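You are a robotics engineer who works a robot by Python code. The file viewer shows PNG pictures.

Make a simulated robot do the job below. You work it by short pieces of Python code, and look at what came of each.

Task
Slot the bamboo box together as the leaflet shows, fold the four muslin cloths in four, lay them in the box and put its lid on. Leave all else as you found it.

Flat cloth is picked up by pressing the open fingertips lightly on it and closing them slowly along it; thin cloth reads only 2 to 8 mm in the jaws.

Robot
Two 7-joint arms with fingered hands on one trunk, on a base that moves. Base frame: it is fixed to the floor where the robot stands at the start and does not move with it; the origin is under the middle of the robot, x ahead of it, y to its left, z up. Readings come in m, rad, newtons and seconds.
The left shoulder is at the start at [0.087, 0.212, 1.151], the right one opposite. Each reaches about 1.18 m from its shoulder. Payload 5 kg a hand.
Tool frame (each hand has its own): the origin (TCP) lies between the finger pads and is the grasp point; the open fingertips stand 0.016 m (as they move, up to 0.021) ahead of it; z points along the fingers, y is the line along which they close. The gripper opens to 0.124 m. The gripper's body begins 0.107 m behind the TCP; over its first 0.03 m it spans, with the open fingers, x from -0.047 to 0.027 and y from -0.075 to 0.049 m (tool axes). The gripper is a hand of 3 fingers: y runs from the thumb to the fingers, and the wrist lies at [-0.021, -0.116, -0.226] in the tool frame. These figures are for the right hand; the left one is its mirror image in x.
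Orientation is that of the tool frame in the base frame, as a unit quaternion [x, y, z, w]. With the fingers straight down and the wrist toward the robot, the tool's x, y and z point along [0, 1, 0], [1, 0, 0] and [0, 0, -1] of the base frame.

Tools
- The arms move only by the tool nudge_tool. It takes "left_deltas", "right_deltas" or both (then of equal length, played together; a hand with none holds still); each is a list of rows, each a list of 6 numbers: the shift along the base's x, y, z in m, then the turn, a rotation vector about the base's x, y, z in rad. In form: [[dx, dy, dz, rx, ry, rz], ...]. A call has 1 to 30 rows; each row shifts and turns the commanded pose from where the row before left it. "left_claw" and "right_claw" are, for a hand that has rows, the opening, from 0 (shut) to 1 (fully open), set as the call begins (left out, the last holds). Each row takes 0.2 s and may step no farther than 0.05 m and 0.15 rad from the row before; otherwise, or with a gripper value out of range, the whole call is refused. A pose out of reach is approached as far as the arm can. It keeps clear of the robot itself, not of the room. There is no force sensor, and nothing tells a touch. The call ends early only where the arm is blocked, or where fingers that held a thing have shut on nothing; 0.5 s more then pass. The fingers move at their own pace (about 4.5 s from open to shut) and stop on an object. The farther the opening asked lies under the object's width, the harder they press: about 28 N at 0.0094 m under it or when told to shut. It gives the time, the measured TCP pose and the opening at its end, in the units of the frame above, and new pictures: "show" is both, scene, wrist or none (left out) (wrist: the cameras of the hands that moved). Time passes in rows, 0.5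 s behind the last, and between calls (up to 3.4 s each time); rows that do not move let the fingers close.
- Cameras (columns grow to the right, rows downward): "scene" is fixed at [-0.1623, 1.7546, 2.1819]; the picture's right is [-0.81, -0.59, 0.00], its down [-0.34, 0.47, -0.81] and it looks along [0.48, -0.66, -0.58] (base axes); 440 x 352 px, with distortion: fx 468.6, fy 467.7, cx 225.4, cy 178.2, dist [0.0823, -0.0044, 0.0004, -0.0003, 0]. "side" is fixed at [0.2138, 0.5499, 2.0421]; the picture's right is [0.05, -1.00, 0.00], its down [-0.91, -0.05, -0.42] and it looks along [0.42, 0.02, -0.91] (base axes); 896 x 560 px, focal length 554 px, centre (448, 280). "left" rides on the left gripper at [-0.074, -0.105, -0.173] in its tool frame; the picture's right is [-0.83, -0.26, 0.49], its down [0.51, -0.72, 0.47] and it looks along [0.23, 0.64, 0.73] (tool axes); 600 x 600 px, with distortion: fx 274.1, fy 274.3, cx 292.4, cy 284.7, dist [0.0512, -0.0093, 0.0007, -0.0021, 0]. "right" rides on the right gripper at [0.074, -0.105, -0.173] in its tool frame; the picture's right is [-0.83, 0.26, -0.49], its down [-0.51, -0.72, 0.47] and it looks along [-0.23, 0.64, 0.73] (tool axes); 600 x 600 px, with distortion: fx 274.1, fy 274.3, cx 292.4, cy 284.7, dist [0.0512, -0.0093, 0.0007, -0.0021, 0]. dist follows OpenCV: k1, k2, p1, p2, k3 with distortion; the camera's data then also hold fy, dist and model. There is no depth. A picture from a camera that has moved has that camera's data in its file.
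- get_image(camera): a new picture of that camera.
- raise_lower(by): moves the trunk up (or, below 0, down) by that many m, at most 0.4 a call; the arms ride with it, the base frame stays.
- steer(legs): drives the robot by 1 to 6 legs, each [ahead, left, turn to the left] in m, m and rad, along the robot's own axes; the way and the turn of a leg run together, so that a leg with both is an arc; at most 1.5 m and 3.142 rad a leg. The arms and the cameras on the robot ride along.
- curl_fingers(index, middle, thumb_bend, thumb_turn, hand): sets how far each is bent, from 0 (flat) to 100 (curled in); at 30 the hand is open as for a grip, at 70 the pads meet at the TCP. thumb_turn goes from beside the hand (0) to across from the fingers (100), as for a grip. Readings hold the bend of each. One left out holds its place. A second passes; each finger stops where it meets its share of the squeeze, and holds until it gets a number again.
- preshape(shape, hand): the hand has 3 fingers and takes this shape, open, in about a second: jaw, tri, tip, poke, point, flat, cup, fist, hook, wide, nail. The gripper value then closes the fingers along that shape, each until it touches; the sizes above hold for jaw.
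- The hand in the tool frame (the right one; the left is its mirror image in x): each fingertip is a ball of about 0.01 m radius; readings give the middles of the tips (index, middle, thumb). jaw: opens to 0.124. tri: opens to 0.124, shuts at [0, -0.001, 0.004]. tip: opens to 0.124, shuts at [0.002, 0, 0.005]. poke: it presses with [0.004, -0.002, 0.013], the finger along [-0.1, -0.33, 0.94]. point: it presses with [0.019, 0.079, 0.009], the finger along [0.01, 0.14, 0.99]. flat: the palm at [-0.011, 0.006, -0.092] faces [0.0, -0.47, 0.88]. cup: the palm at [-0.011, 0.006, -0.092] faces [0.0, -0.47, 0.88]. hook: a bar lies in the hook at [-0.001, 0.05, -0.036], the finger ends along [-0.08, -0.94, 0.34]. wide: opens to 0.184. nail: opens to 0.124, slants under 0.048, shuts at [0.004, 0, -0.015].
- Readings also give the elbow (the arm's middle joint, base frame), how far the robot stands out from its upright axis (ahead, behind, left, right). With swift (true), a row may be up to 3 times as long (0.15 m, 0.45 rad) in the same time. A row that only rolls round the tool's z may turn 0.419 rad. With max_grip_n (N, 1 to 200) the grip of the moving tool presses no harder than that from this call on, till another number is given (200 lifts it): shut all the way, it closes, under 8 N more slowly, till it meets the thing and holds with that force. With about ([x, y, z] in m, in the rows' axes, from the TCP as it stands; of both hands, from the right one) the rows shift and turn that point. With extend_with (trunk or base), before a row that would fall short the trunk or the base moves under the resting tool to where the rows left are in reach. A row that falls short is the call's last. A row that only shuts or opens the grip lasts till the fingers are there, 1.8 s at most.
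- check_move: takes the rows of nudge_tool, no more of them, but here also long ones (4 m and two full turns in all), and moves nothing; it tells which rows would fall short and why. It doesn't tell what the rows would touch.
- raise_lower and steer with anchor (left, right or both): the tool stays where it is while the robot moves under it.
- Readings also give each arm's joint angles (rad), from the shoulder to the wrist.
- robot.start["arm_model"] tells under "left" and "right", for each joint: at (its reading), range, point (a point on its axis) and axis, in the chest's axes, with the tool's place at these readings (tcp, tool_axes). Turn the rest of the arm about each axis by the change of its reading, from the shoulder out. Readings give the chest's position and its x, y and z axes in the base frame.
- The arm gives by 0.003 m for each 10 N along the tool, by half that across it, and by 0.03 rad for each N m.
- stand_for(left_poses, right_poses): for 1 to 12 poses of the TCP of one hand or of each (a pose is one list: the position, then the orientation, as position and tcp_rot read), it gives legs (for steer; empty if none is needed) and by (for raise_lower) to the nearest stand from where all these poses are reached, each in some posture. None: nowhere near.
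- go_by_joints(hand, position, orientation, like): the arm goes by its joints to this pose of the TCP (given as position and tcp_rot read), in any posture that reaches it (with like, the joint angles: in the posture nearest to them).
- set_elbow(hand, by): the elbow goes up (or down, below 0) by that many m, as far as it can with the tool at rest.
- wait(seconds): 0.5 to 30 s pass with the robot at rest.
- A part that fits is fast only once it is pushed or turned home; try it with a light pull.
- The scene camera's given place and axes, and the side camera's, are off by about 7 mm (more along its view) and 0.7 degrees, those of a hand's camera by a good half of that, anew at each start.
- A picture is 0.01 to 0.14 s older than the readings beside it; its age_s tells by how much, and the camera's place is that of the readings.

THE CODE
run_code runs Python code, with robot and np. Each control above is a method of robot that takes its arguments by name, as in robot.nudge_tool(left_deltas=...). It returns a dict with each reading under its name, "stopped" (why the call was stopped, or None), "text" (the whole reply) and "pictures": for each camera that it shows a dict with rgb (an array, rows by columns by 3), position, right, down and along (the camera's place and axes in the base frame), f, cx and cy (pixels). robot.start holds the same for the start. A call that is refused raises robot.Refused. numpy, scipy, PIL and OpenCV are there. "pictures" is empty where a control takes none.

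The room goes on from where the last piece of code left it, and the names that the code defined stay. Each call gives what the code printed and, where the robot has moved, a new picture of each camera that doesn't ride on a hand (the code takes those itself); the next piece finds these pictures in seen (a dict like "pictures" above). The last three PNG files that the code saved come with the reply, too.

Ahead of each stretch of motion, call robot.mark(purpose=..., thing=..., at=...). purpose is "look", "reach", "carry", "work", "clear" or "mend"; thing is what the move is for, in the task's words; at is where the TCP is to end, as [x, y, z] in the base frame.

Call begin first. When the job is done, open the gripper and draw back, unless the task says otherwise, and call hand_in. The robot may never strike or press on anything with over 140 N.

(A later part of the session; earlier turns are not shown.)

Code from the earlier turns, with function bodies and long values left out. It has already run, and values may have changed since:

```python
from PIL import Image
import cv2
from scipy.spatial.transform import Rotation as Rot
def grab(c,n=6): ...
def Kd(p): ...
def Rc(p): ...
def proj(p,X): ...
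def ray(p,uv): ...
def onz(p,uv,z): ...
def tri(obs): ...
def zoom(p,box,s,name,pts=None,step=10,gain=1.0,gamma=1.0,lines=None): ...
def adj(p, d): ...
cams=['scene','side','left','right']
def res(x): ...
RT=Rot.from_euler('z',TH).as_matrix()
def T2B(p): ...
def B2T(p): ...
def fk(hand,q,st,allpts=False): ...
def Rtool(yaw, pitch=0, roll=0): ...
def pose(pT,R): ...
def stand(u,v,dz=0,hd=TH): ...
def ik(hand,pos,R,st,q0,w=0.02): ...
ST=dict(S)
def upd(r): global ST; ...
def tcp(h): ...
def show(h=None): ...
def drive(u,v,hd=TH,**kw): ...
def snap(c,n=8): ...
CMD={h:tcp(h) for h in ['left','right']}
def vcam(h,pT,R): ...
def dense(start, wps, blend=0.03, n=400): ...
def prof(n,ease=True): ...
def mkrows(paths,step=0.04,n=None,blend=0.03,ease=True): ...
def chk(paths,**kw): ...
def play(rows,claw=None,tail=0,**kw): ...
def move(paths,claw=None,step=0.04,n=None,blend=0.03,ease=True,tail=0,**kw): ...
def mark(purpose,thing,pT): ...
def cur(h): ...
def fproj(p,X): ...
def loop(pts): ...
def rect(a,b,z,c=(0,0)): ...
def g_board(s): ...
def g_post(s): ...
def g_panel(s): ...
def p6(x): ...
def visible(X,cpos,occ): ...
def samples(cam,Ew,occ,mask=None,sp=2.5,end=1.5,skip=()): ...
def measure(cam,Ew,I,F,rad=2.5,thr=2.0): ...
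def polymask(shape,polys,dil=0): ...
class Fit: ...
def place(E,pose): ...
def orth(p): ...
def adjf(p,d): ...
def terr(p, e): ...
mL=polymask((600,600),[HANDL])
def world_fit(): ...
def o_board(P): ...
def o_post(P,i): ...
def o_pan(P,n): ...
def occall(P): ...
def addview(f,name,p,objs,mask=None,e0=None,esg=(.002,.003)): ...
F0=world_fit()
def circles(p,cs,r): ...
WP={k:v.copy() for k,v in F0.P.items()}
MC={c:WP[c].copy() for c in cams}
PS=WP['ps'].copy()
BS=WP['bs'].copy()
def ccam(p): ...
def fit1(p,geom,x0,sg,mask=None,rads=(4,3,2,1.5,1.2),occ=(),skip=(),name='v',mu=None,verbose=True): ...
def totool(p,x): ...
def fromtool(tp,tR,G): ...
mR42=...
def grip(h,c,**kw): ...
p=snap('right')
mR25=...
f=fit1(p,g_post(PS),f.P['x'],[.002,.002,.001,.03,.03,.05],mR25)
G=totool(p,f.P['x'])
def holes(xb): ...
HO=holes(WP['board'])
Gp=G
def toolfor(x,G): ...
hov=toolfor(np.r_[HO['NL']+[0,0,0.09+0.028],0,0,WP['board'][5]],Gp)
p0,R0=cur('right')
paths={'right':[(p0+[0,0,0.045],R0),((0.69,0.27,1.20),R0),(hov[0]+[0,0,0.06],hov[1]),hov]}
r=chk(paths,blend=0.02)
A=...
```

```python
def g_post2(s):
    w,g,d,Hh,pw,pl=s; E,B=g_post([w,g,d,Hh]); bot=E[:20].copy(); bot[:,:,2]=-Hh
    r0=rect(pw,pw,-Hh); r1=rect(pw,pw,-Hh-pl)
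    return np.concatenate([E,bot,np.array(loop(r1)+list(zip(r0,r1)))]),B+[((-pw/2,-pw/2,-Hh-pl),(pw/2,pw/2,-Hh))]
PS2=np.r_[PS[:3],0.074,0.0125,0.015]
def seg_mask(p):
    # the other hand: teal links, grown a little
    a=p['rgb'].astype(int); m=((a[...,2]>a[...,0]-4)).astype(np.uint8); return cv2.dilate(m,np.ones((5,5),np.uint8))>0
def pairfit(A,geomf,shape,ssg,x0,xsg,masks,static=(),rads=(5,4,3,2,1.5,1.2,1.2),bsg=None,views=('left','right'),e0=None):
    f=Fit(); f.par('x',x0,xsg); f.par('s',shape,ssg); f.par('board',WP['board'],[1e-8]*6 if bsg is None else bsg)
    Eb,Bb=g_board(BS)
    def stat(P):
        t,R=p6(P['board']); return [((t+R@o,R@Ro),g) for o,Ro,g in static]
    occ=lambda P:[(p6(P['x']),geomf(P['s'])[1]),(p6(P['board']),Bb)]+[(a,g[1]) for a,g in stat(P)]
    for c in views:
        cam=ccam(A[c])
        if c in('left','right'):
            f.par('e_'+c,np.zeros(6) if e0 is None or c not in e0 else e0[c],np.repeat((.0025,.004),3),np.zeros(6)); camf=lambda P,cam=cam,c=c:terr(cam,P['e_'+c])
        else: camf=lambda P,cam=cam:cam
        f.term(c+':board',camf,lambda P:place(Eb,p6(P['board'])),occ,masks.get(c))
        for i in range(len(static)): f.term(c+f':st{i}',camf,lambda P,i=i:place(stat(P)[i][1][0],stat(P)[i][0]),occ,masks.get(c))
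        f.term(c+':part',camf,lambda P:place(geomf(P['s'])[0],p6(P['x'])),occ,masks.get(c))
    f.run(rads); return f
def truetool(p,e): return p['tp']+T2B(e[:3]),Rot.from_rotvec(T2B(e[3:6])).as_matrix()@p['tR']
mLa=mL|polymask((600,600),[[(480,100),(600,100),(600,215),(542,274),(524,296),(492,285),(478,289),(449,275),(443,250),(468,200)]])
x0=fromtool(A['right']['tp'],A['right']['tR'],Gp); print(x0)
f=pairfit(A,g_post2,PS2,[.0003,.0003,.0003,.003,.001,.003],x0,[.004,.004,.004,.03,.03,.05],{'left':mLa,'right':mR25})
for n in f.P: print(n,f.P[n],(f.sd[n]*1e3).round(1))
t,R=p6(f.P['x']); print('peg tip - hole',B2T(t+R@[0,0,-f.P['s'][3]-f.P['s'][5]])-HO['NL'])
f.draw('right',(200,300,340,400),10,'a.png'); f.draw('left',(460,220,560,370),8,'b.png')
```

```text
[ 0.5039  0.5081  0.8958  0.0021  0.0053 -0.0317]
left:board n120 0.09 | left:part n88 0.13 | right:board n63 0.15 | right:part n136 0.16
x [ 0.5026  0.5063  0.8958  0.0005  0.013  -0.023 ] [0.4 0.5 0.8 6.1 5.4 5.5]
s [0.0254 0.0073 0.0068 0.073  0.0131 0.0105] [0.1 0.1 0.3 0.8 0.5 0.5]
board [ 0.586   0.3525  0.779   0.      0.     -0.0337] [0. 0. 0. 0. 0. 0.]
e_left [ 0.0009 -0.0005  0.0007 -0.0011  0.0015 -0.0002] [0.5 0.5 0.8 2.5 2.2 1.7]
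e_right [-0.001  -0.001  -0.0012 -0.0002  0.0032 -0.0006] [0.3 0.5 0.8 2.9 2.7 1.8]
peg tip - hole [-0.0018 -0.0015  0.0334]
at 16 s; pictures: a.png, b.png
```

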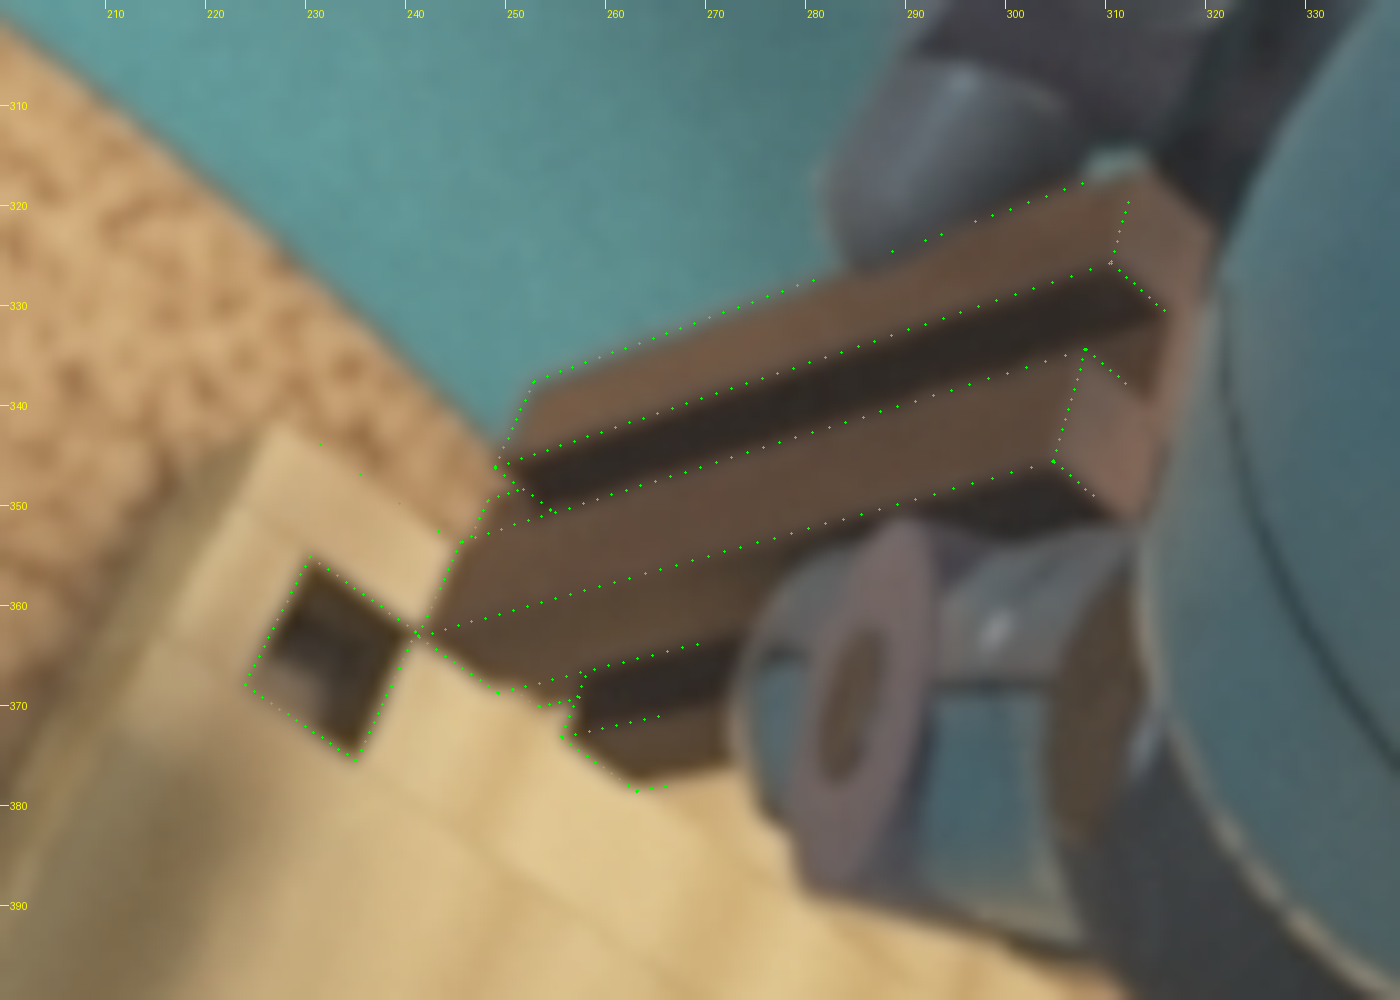

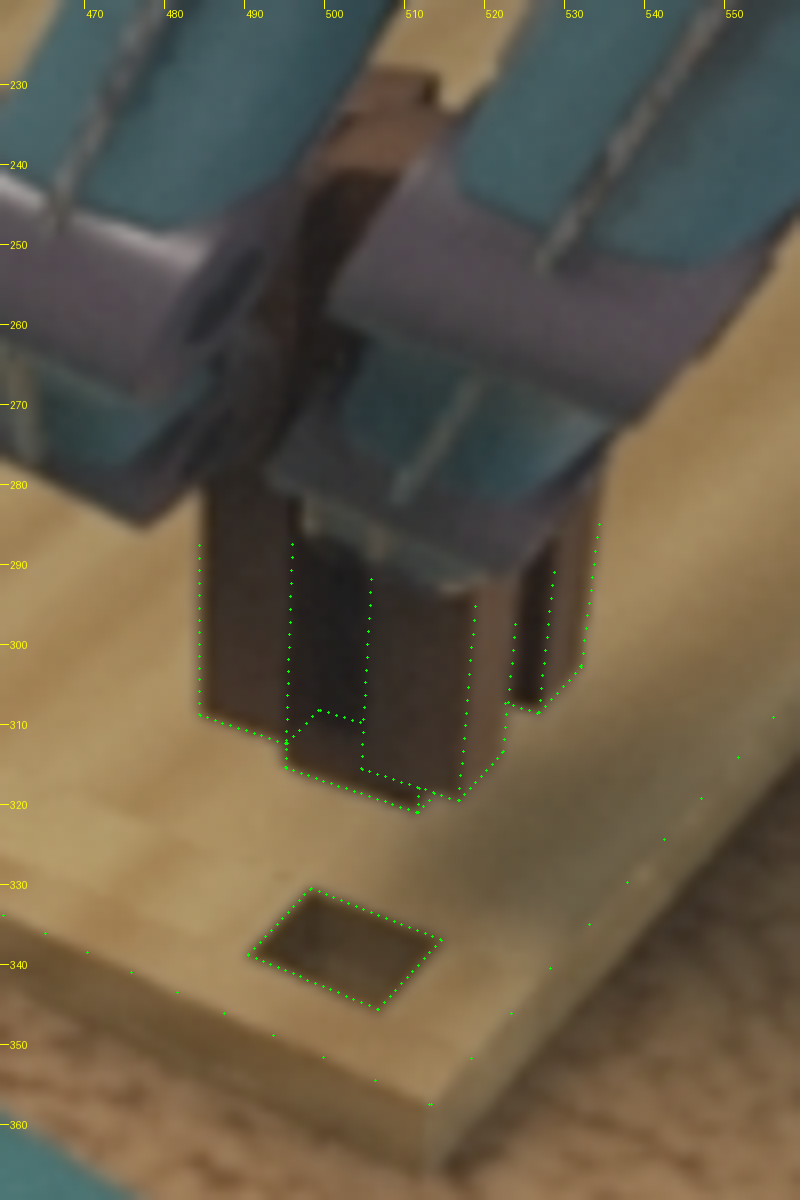

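```python
PS2=f.P['s'].copy(); PH=PS2[3]; PL=PS2[5]
def aim(x,xt,h='right'):
    t,R=p6(np.array(x,float)); t2,R2=p6(np.array(xt,float)); dR=R2@R.T; p,Rr=CMD[h]
    return B2T(t2+dR@(p-t)),dR@Rr
def post_target(k,above): return np.r_[HO[k]+[0,0,PH+PL+above],0,0,WP['board'][5]]
def refit_post(k,x0,e0=None,maskL=None,views=('left','right'),bsg=None,static=(),draw=True,rads=(2.5,2,1.5,1.2,1.2)):
    global A
    A={c:snap(c) for c in views}
    masks={'right':mR25,'left':mL if maskL is None else maskL}
    f=pairfit(A,g_post2,PS2,[1e-8]*6,x0,[.002,.002,.002,.015,.015,.03],masks,rads=rads,e0=e0,bsg=bsg,views=views,static=static)
    t,R=p6(f.P['x']); ho=holes(f.P['board'])[k]
    print('x',f.P['x'],(f.sd['x']*1e3).round(1),'board',f.P['board']); print({n:f.P[n] for n in f.P if n[:2]=='e_'})
    print('peg tip - hole mm',((B2T(t+R@[0,0,-PH-PL])-ho)*1e3).round(2),'yaw err deg',round(np.degrees(f.P['x'][5]-f.P['board'][5]),2))
    if draw:
        if 'right' in views: f.draw('right',(200,300,340,400),9,'a.png')
        if 'left' in views:
            c=fproj(ccam(A['left']),T2B(ho)[None]+[0,0,.02])[0].astype(int); f.draw('left',(c[0]-50,c[1]-60,c[0]+50,c[1]+50),9,'b.png')
    return f
def other_hand_mask(p,h='right',r=0.017):
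    # rough cover of the other hand's fingers in picture p
    tp,tR=tcp(h); tips=np.array(ST[h+'_fingertips']); m=np.zeros(p['rgb'].shape[:2],np.uint8); cam=ccam(p)
    sx=1 if h=='right' else -1
    chains=[[tips[0],tips[0]+[.003*sx,.022,-.02],[.015*sx,.04,-.10]],[tips[1],tips[1]+[-.003*sx,.022,-.02],[-.025*sx,.04,-.10]],[tips[2],tips[2]+[0,-.018,-.02],[0,-.05,-.10]],[[-.005*sx,.02,-.11],[-.01*sx,-.03,-.14],[-.02*sx,-.11,-.22]]]
    for ci,ch in enumerate(chains):
        ch=np.array(ch,float)
        for i in range(len(ch)-1):
            for s in np.linspace(0,1,12):
                X=tp+tR@(ch[i]+(ch[i+1]-ch[i])*s); rr=(0.0115+(r-0.0115)*min(1,i+s)) if ci<3 else 0.045
                if (X-cam['position'])@cam['along']>0.05: cv2.fillPoly(m,[circles(cam,[X],rr)[0].round().astype(np.int32)],1)
    return m>0
def ee(f): return {c:f.P['e_'+c] for c in('left','right') if 'e_'+c in f.P}
xt=post_target('NL',0.003)
w=aim(f.P['x'],xt); mark('carry','first corner post',w[0])
move({'right':[w]},step=0.012)
mm=mL|other_hand_mask(A['left'])
f=refit_post('NL',xt,ee(f),mm)
```

```text
right uvz [0.5013 0.5096 0.8475] meas-cmd mm [ 0.6 -0.1 -0.7] deg [ 0.17 -0.11  0.04] gap 0.0203 t 16.8
left:board n104 0.07 | left:part n32 0.16 | right:board n49 0.15 | right:part n138 0.17
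x [ 0.5033  0.5073  0.8656  0.0007 -0.0049 -0.0369] [0.4 0.4 0.4 4.7 5.2 7.7] board [ 0.586   0.3525  0.779   0.      0.     -0.0337]
{'e_left': array([ 0.0005, -0.0004,  0.0008, -0.0009,  0.0015,  0.0008]), 'e_right': array([-0.0009, -0.001 , -0.0012,  0.001 ,  0.0027, -0.0012])}
peg tip - hole mm [ 0.36 -0.49  3.17] yaw err deg -0.18
at 17 s; pictures: scene, side, a.png, b.png
```

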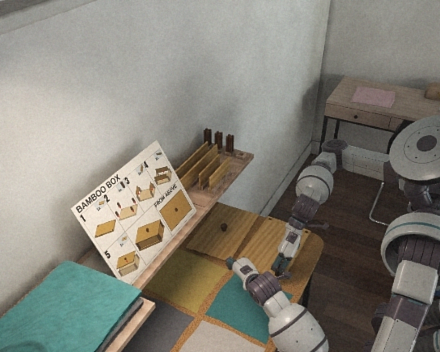

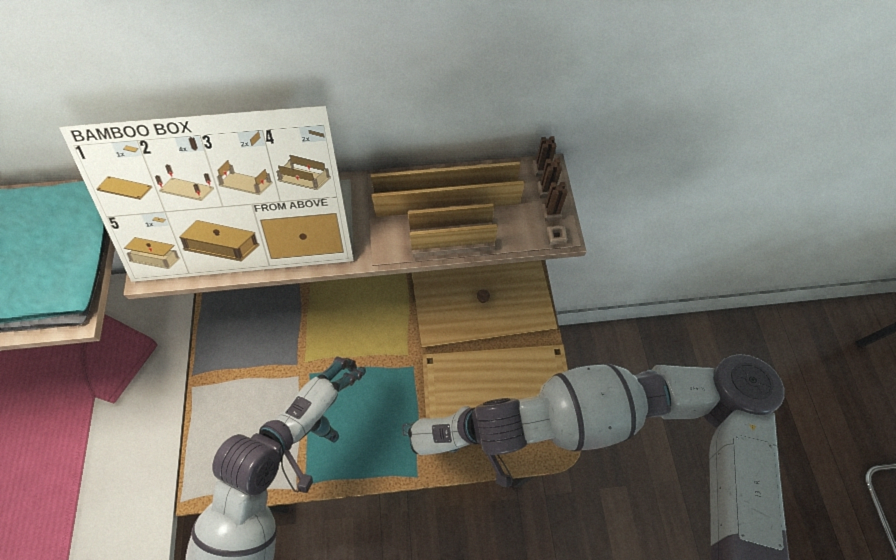

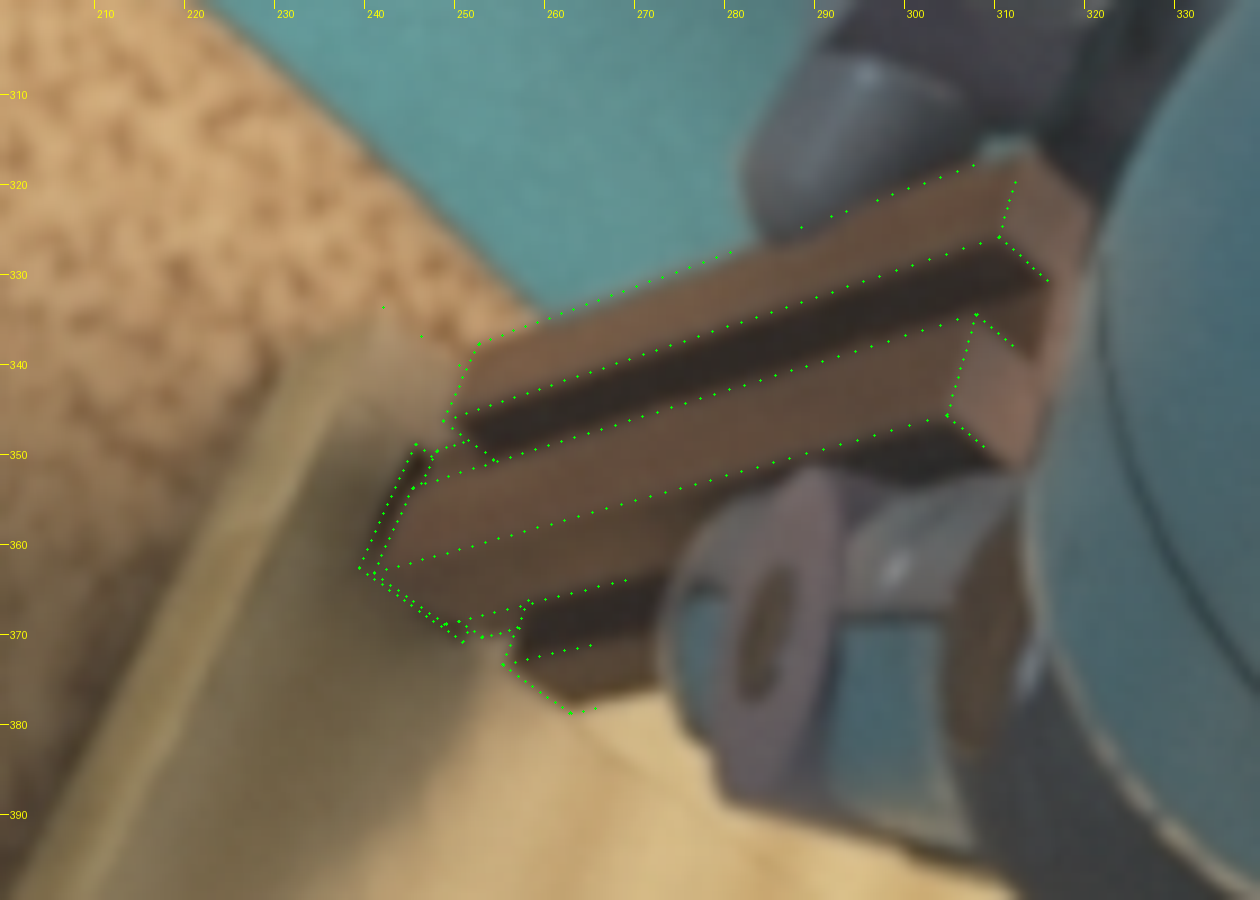

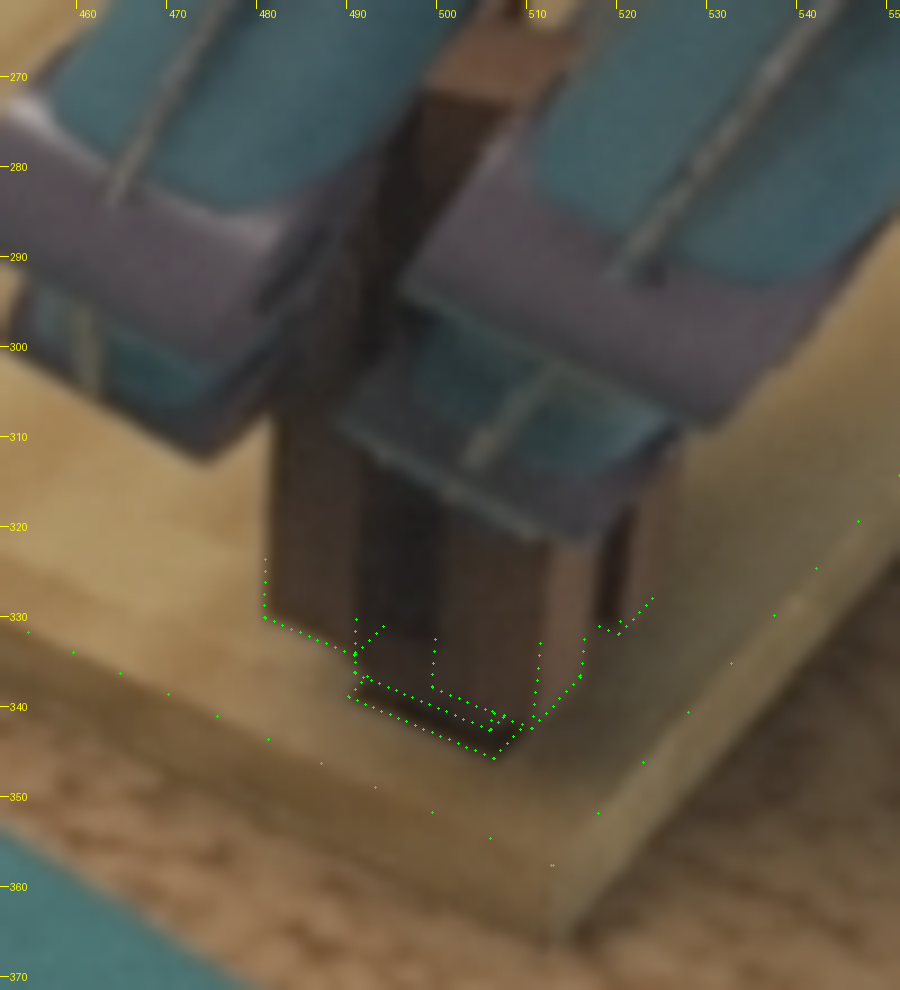

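```python
def nud(h,d,n=1,rot=(0,0,0),**kw):
    return play({h:np.tile(np.r_[T2B(d),T2B(rot)]/n,(n,1))},**kw)
def seq(h,ds,**kw):
    return play({h:np.array([np.r_[T2B(d[:3]),T2B(d[3:]) if len(d)>3 else np.zeros(3)] for d in ds])},**kw)
mark('work','first corner post',cur('right')[0]-[0,0,0.0137])
seq('right',[(-.0003,.0005,-.001),(0,0,-.002),(0,0,-.002),(0,0,-.002),(0,0,-.002),(0,0,-.002)])
xt=post_target('NL',-0.007)
f=refit_post('NL',xt,ee(f),mL|other_hand_mask(A['left'],r=0.013),rads=(4,3,2,1.5,1.2))
```

```text
right uvz [0.5014 0.5103 0.8371] meas-cmd mm [ 1.   0.  -0.1] deg [ 0.17 -0.11  0.04] gap 0.0203 t 18.3
left:board n101 0.07 | left:part n52 0.15 | right:board n39 0.15 | right:part n132 0.16
x [ 0.5027  0.5082  0.8555  0.0007 -0.0086 -0.034 ] [0.4 0.5 0.5 4.1 4.2 7.6] board [ 0.586   0.3525  0.779   0.      0.     -0.0337]
{'e_left': array([ 0.0003, -0.0004,  0.0007, -0.0011,  0.0007,  0.0009]), 'e_right': array([-0.0017, -0.0012, -0.0009,  0.0007,  0.0015, -0.0008])}
peg tip - hole mm [ 0.09  0.41 -7.02] yaw err deg -0.01
at 18 s; pictures: scene, side, a.png, b.png
```

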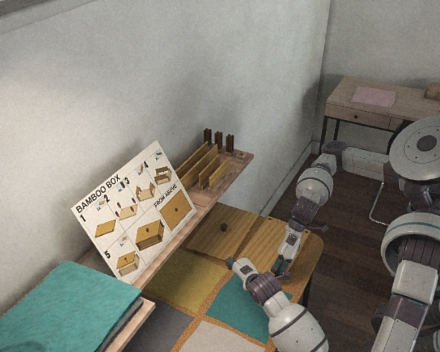

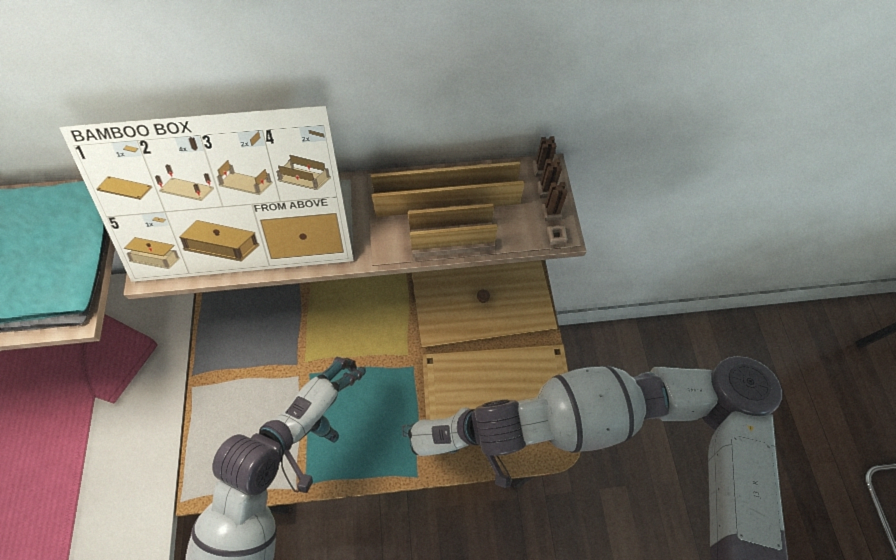

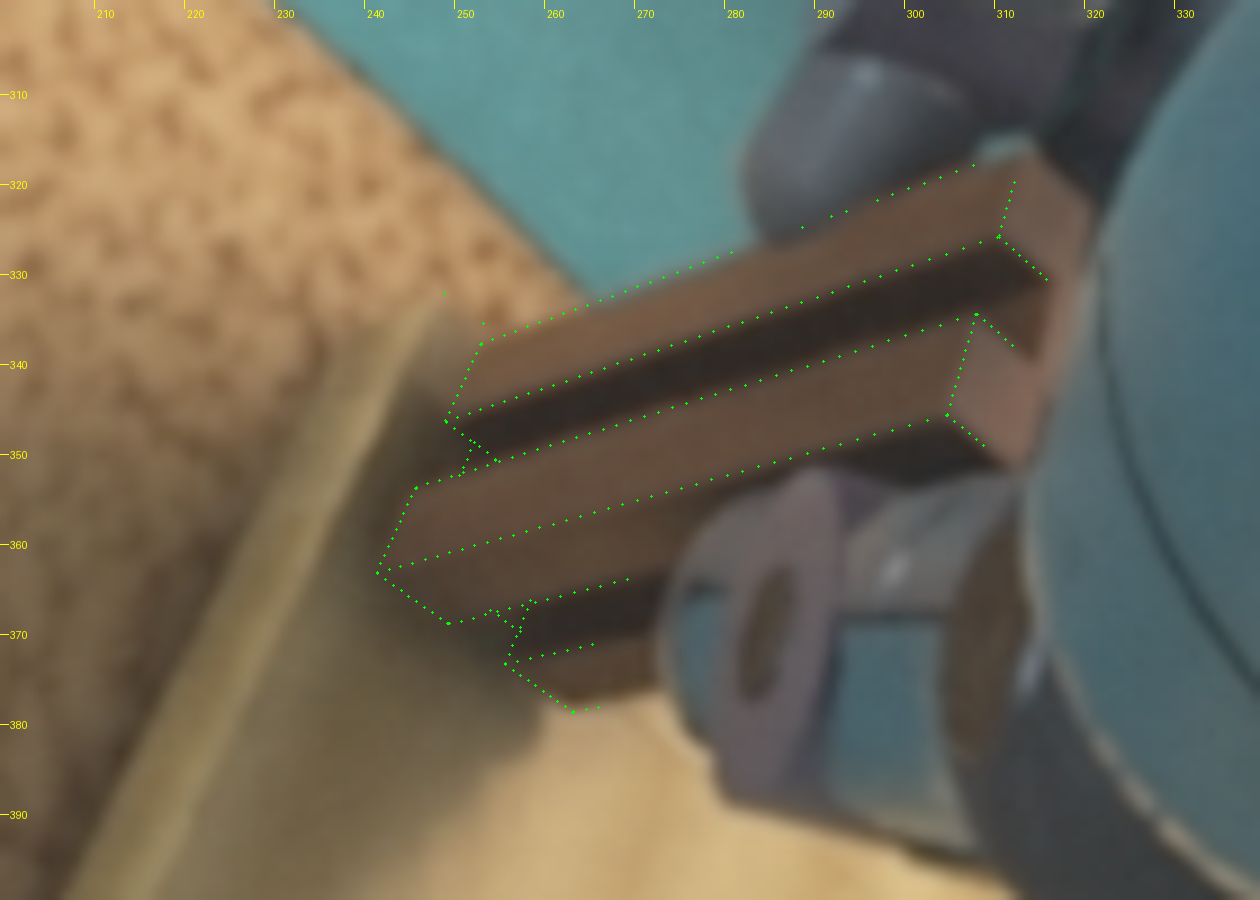

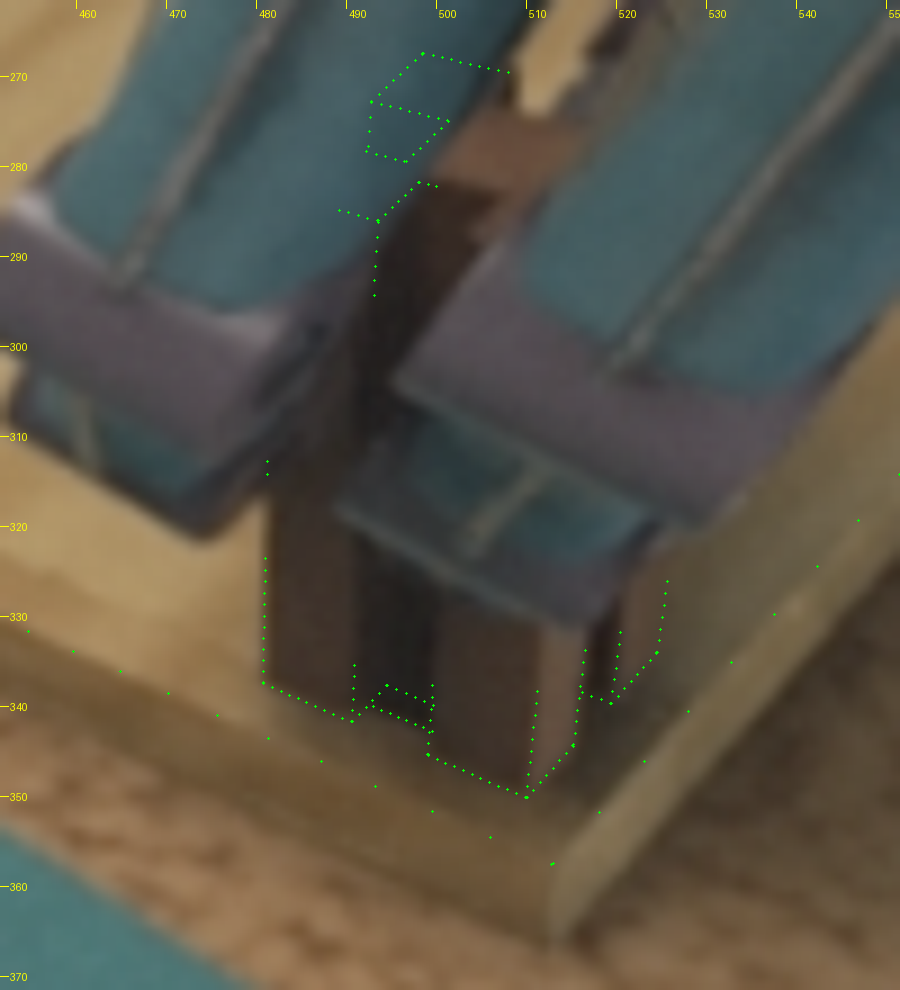

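```python
seq('right',[(0,0,-.002)]*4)
xt=post_target('NL',-0.010)
f=refit_post('NL',xt,ee(f),mL|other_hand_mask(A['left'],r=0.016),rads=(3,2,1.5,1.2))
```

```text
right uvz [0.5011 0.5107 0.8333] meas-cmd mm [0.6 0.4 4.1] deg [ 0.27 -0.23  0.06] gap 0.0205 t 19.3
left:board n99 0.08 | left:part n20 0.09 | right:board n41 0.17 | right:part n137 0.16
x [ 0.503   0.5085  0.8522 -0.0039 -0.0039 -0.0327] [0.5 0.5 0.5 5.1 6.2 8.4] board [ 0.586   0.3525  0.779   0.      0.     -0.0337]
{'e_left': array([ 0.0003, -0.0004,  0.0005, -0.0008, -0.0005,  0.0013]), 'e_right': array([-0.0014, -0.0011, -0.001 ,  0.0015,  0.002 , -0.0016])}
peg tip - hole mm [ -0.     0.3  -10.31] yaw err deg 0.06
at 19 s; pictures: scene, side, a.png, b.png
```

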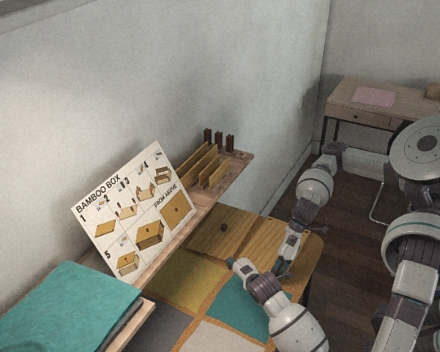

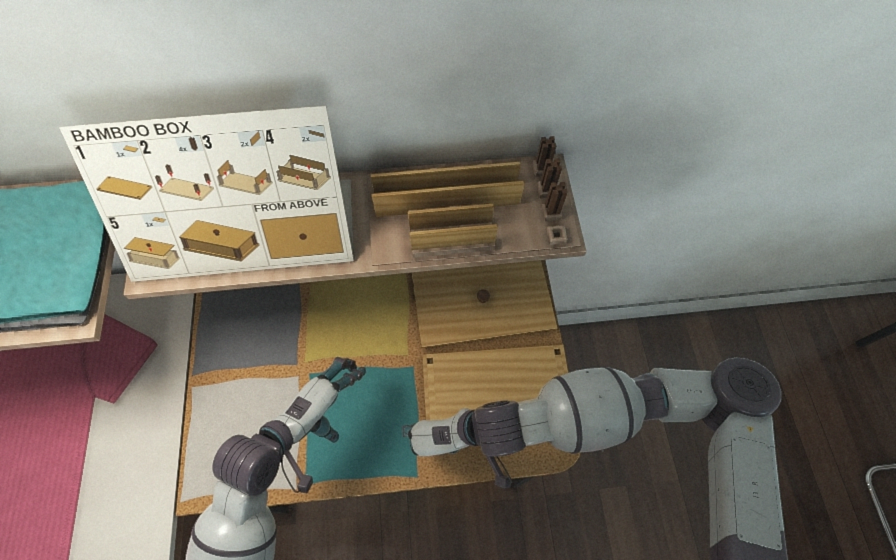

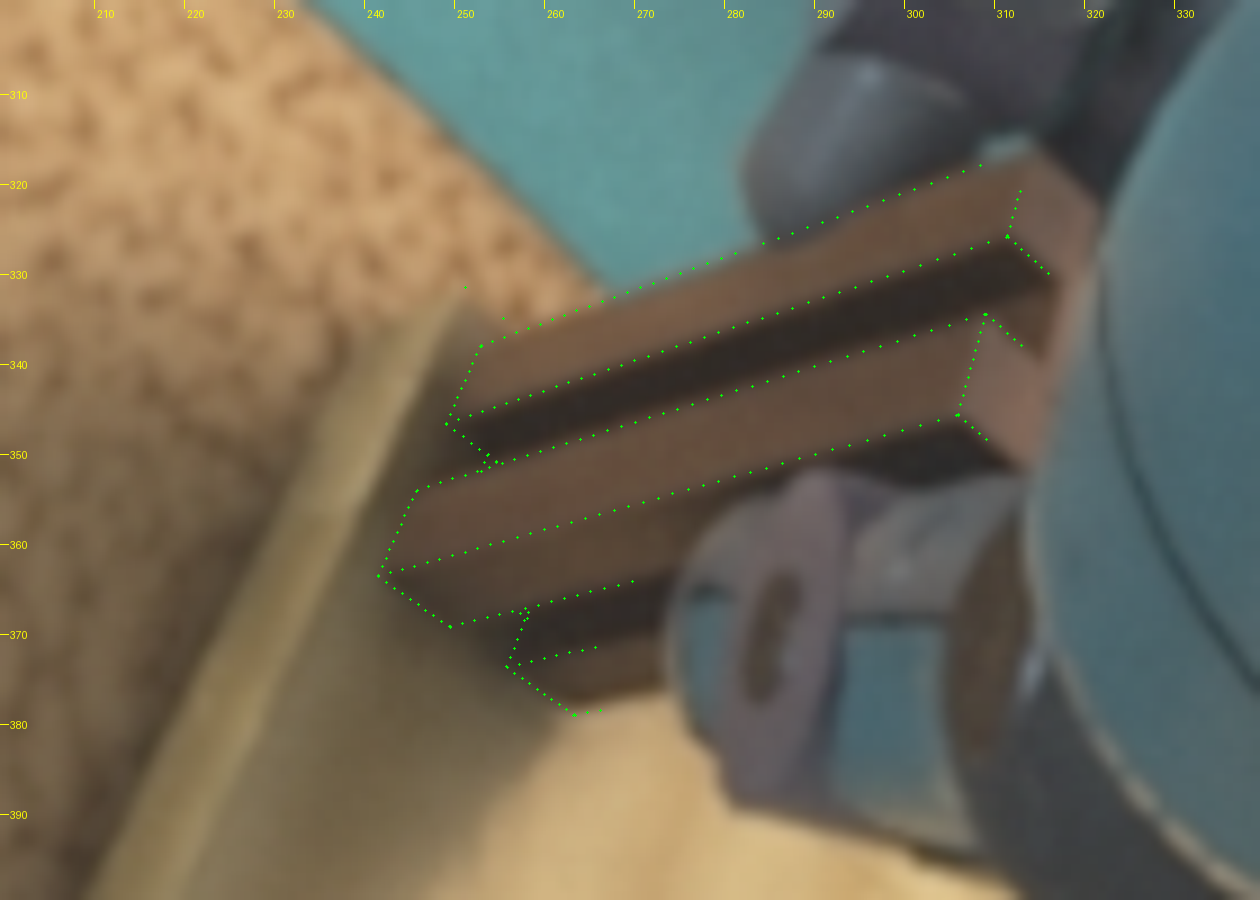

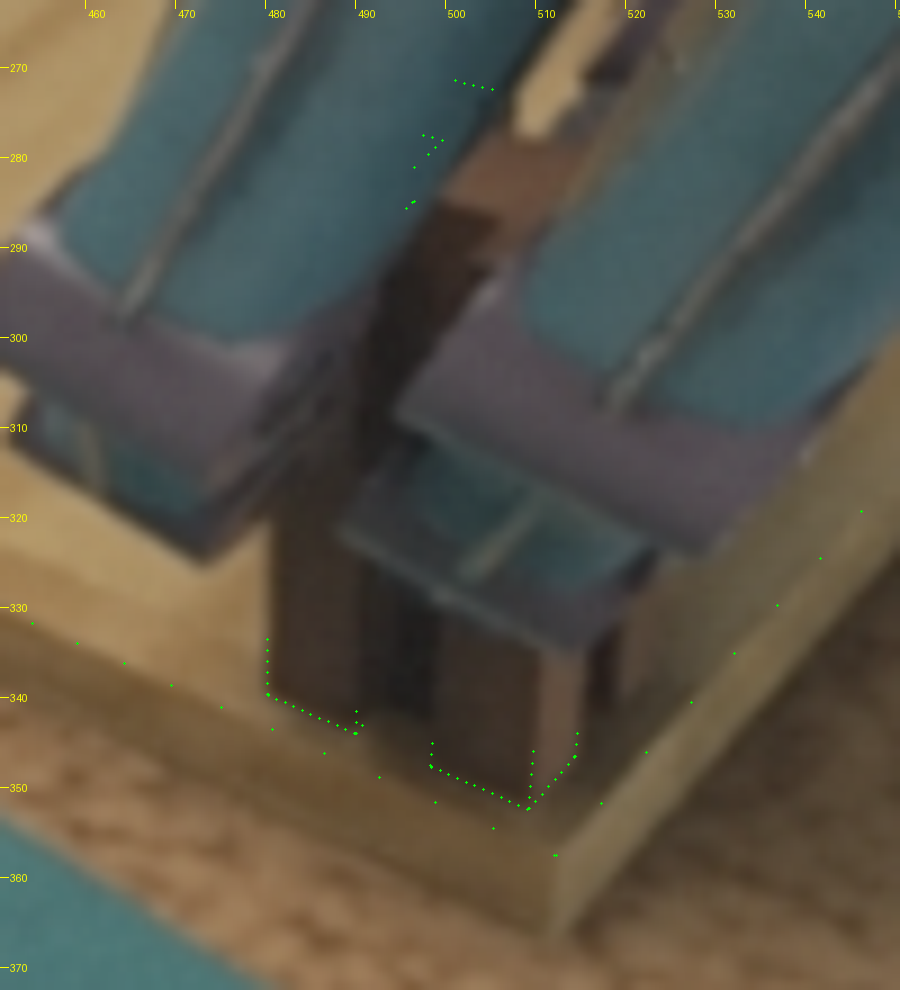

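```python
seq('right',[(0,0,-.002)]*3)
f=refit_post('NL',f.P['x'],ee(f),mL|other_hand_mask(A['left'],r=0.016),rads=(3,2,1.5,1.2),draw=False)
print(ST['right_fingertips'])
```

```text
right uvz [0.5011 0.511  0.8315] meas-cmd mm [0.7 0.7 8.3] deg [ 0.47 -0.37  0.21] gap 0.0207 t 20.1
left:board n97 0.07 | left:part n16 0.10 | right:board n41 0.15 | right:part n133 0.13
x [ 0.5029  0.5083  0.8518 -0.0039 -0.005  -0.0321] [0.6 0.5 0.5 5.3 6.4 8.4] board [ 0.586   0.3525  0.779   0.      0.     -0.0337]
{'e_left': array([ 0.0006, -0.0006,  0.0006, -0.0009, -0.0003,  0.0009]), 'e_right': array([-0.0011, -0.0012, -0.0014,  0.0013,  0.0008, -0.0004])}
peg tip - hole mm [  0.02   0.11 -10.68] yaw err deg 0.09
[[0.0071, 0.0185, 0.0044], [-0.0156, 0.0185, 0.0041], [-0.0014, -0.0207, 0.0027]]
at 20 s; pictures: scene, side
```

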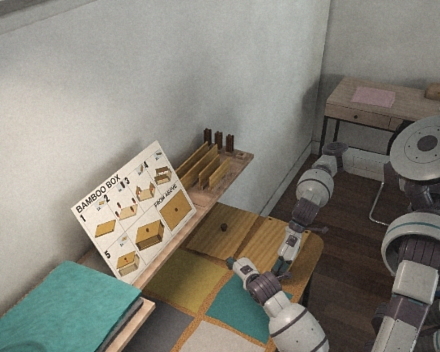

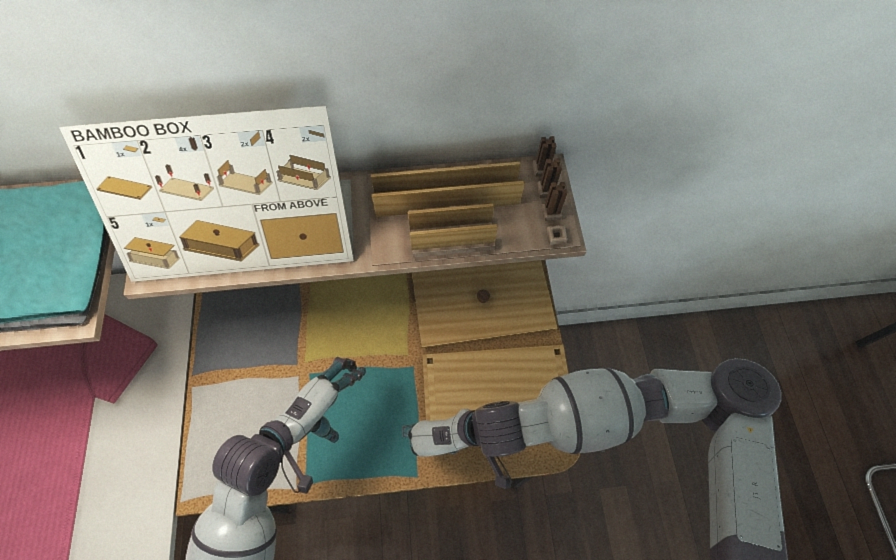

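```python
Aprev=A
seq('right',[(0,0,.0045),(0,0,.0045),(0,0,.002),(0,0,.002)])
x0=f.P['x']+[0,0,.003,0,0,0]
f2=refit_post('NL',x0,ee(f),mL|other_hand_mask(A['left'],r=0.016),rads=(4,3,2,1.5,1.2),bsg=[.001,.001,.003,.01,.01,.003],draw=False)
def side_by_side(ps,box,s,name,gamma=.7):
    ims=[zoom(p,box,s,name,gamma=gamma) for p in ps]; w,h=ims[0].size; o=Image.new('RGB',(w*len(ims),h))
    for i,m in enumerate(ims): o.paste(m,(i*w,0))
    o.save(name)
side_by_side([Aprev['left'],A['left']],(460,290,550,380),8,'a.png')
```

```text
right uvz [0.5015 0.5109 0.8359] meas-cmd mm [ 1.1  0.6 -0.3] deg [ 0.17 -0.11  0.04] gap 0.02 t 21.3
left:board n98 0.08 | left:part n25 0.11 | right:board n42 0.18 | right:part n135 0.13
x [ 0.5027  0.5088  0.8547 -0.0143 -0.013  -0.0535] [0.9 0.9 1.3 6.  6.2 8. ] board [ 0.5861  0.3527  0.7795 -0.0013  0.001  -0.0344]
{'e_left': array([ 0.0008, -0.0003,  0.0008, -0.0009, -0.0003,  0.0009]), 'e_right': array([-0.0012, -0.0013, -0.001 ,  0.0015,  0.0009,  0.0006])}
peg tip - hole mm [ 0.18 -0.53 -8.1 ] yaw err deg -1.09
at 21 s; pictures: scene, side, a.png
```

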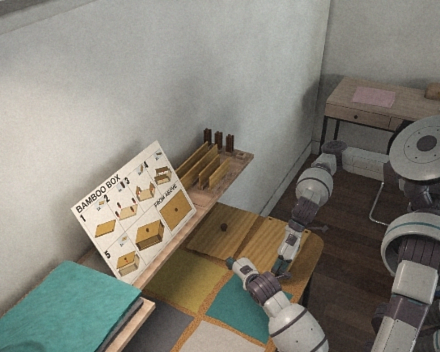

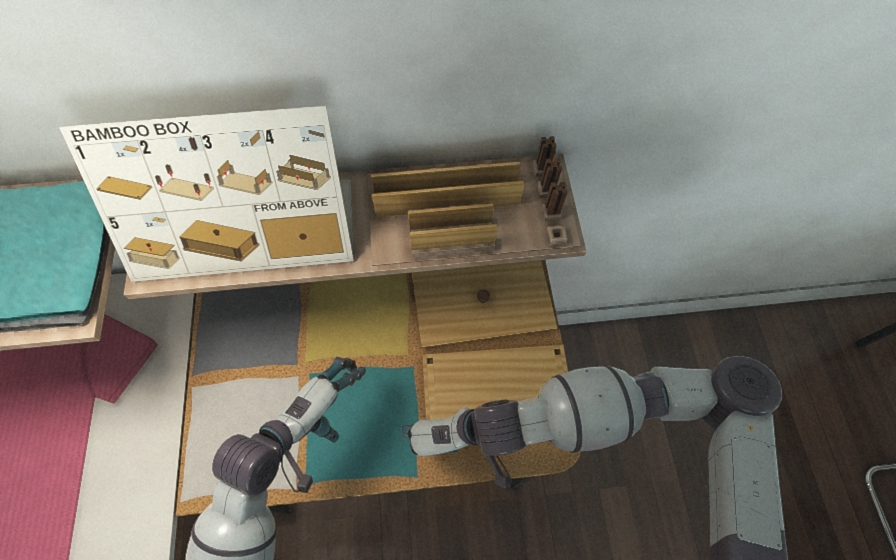

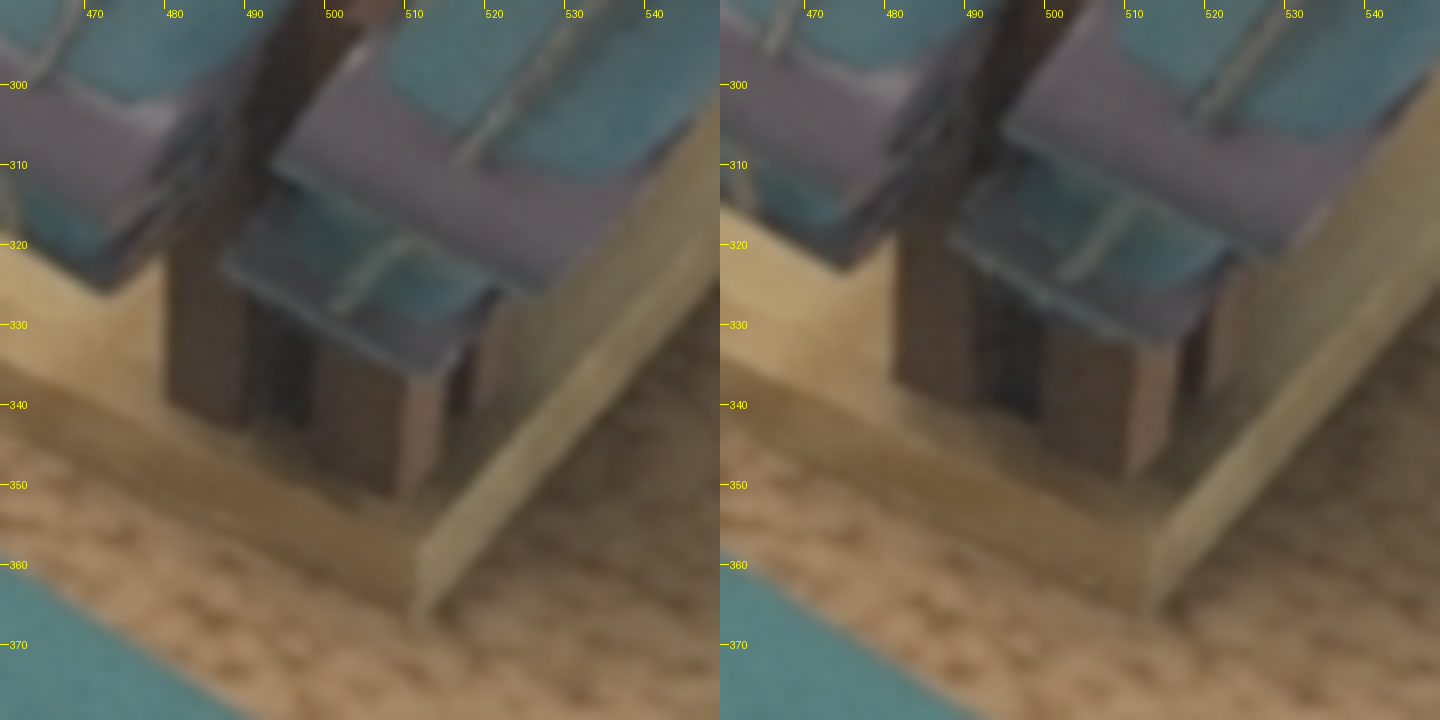

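```python
mark('work','first corner post',cur('right')[0]+[0,0,0.010])
seq('right',[(0,0,.005),(0,0,.005)])
f=refit_post('NL',f2.P['x']+[0,0,.010,0,0,0],ee(f),mL|other_hand_mask(A['left'],r=0.016),rads=(3,2,1.5,1.2),bsg=[.001,.001,1e-8,1e-8,1e-8,.003])
```

```text
right uvz [0.5014 0.5106 0.8458] meas-cmd mm [ 0.9  0.4 -0.4] deg [ 0.17 -0.11  0.04] gap 0.0202 t 22.0
left:board n104 0.07 | left:part n35 0.17 | right:board n49 0.20 | right:part n143 0.12
x [ 0.5023  0.5089  0.8648 -0.0233 -0.0153 -0.0629] [0.9 0.9 0.4 4.9 5.4 7.4] board [ 0.5862  0.3527  0.779   0.      0.     -0.0339]
{'e_left': array([ 0.0006, -0.0002,  0.0008, -0.0006,  0.0007,  0.0014]), 'e_right': array([-0.0012, -0.0009, -0.0009,  0.0017,  0.0016, -0.0012])}
peg tip - hole mm [-0.03 -1.14  2.36] yaw err deg -1.66
at 22 s; pictures: scene, side, a.png, b.png
```

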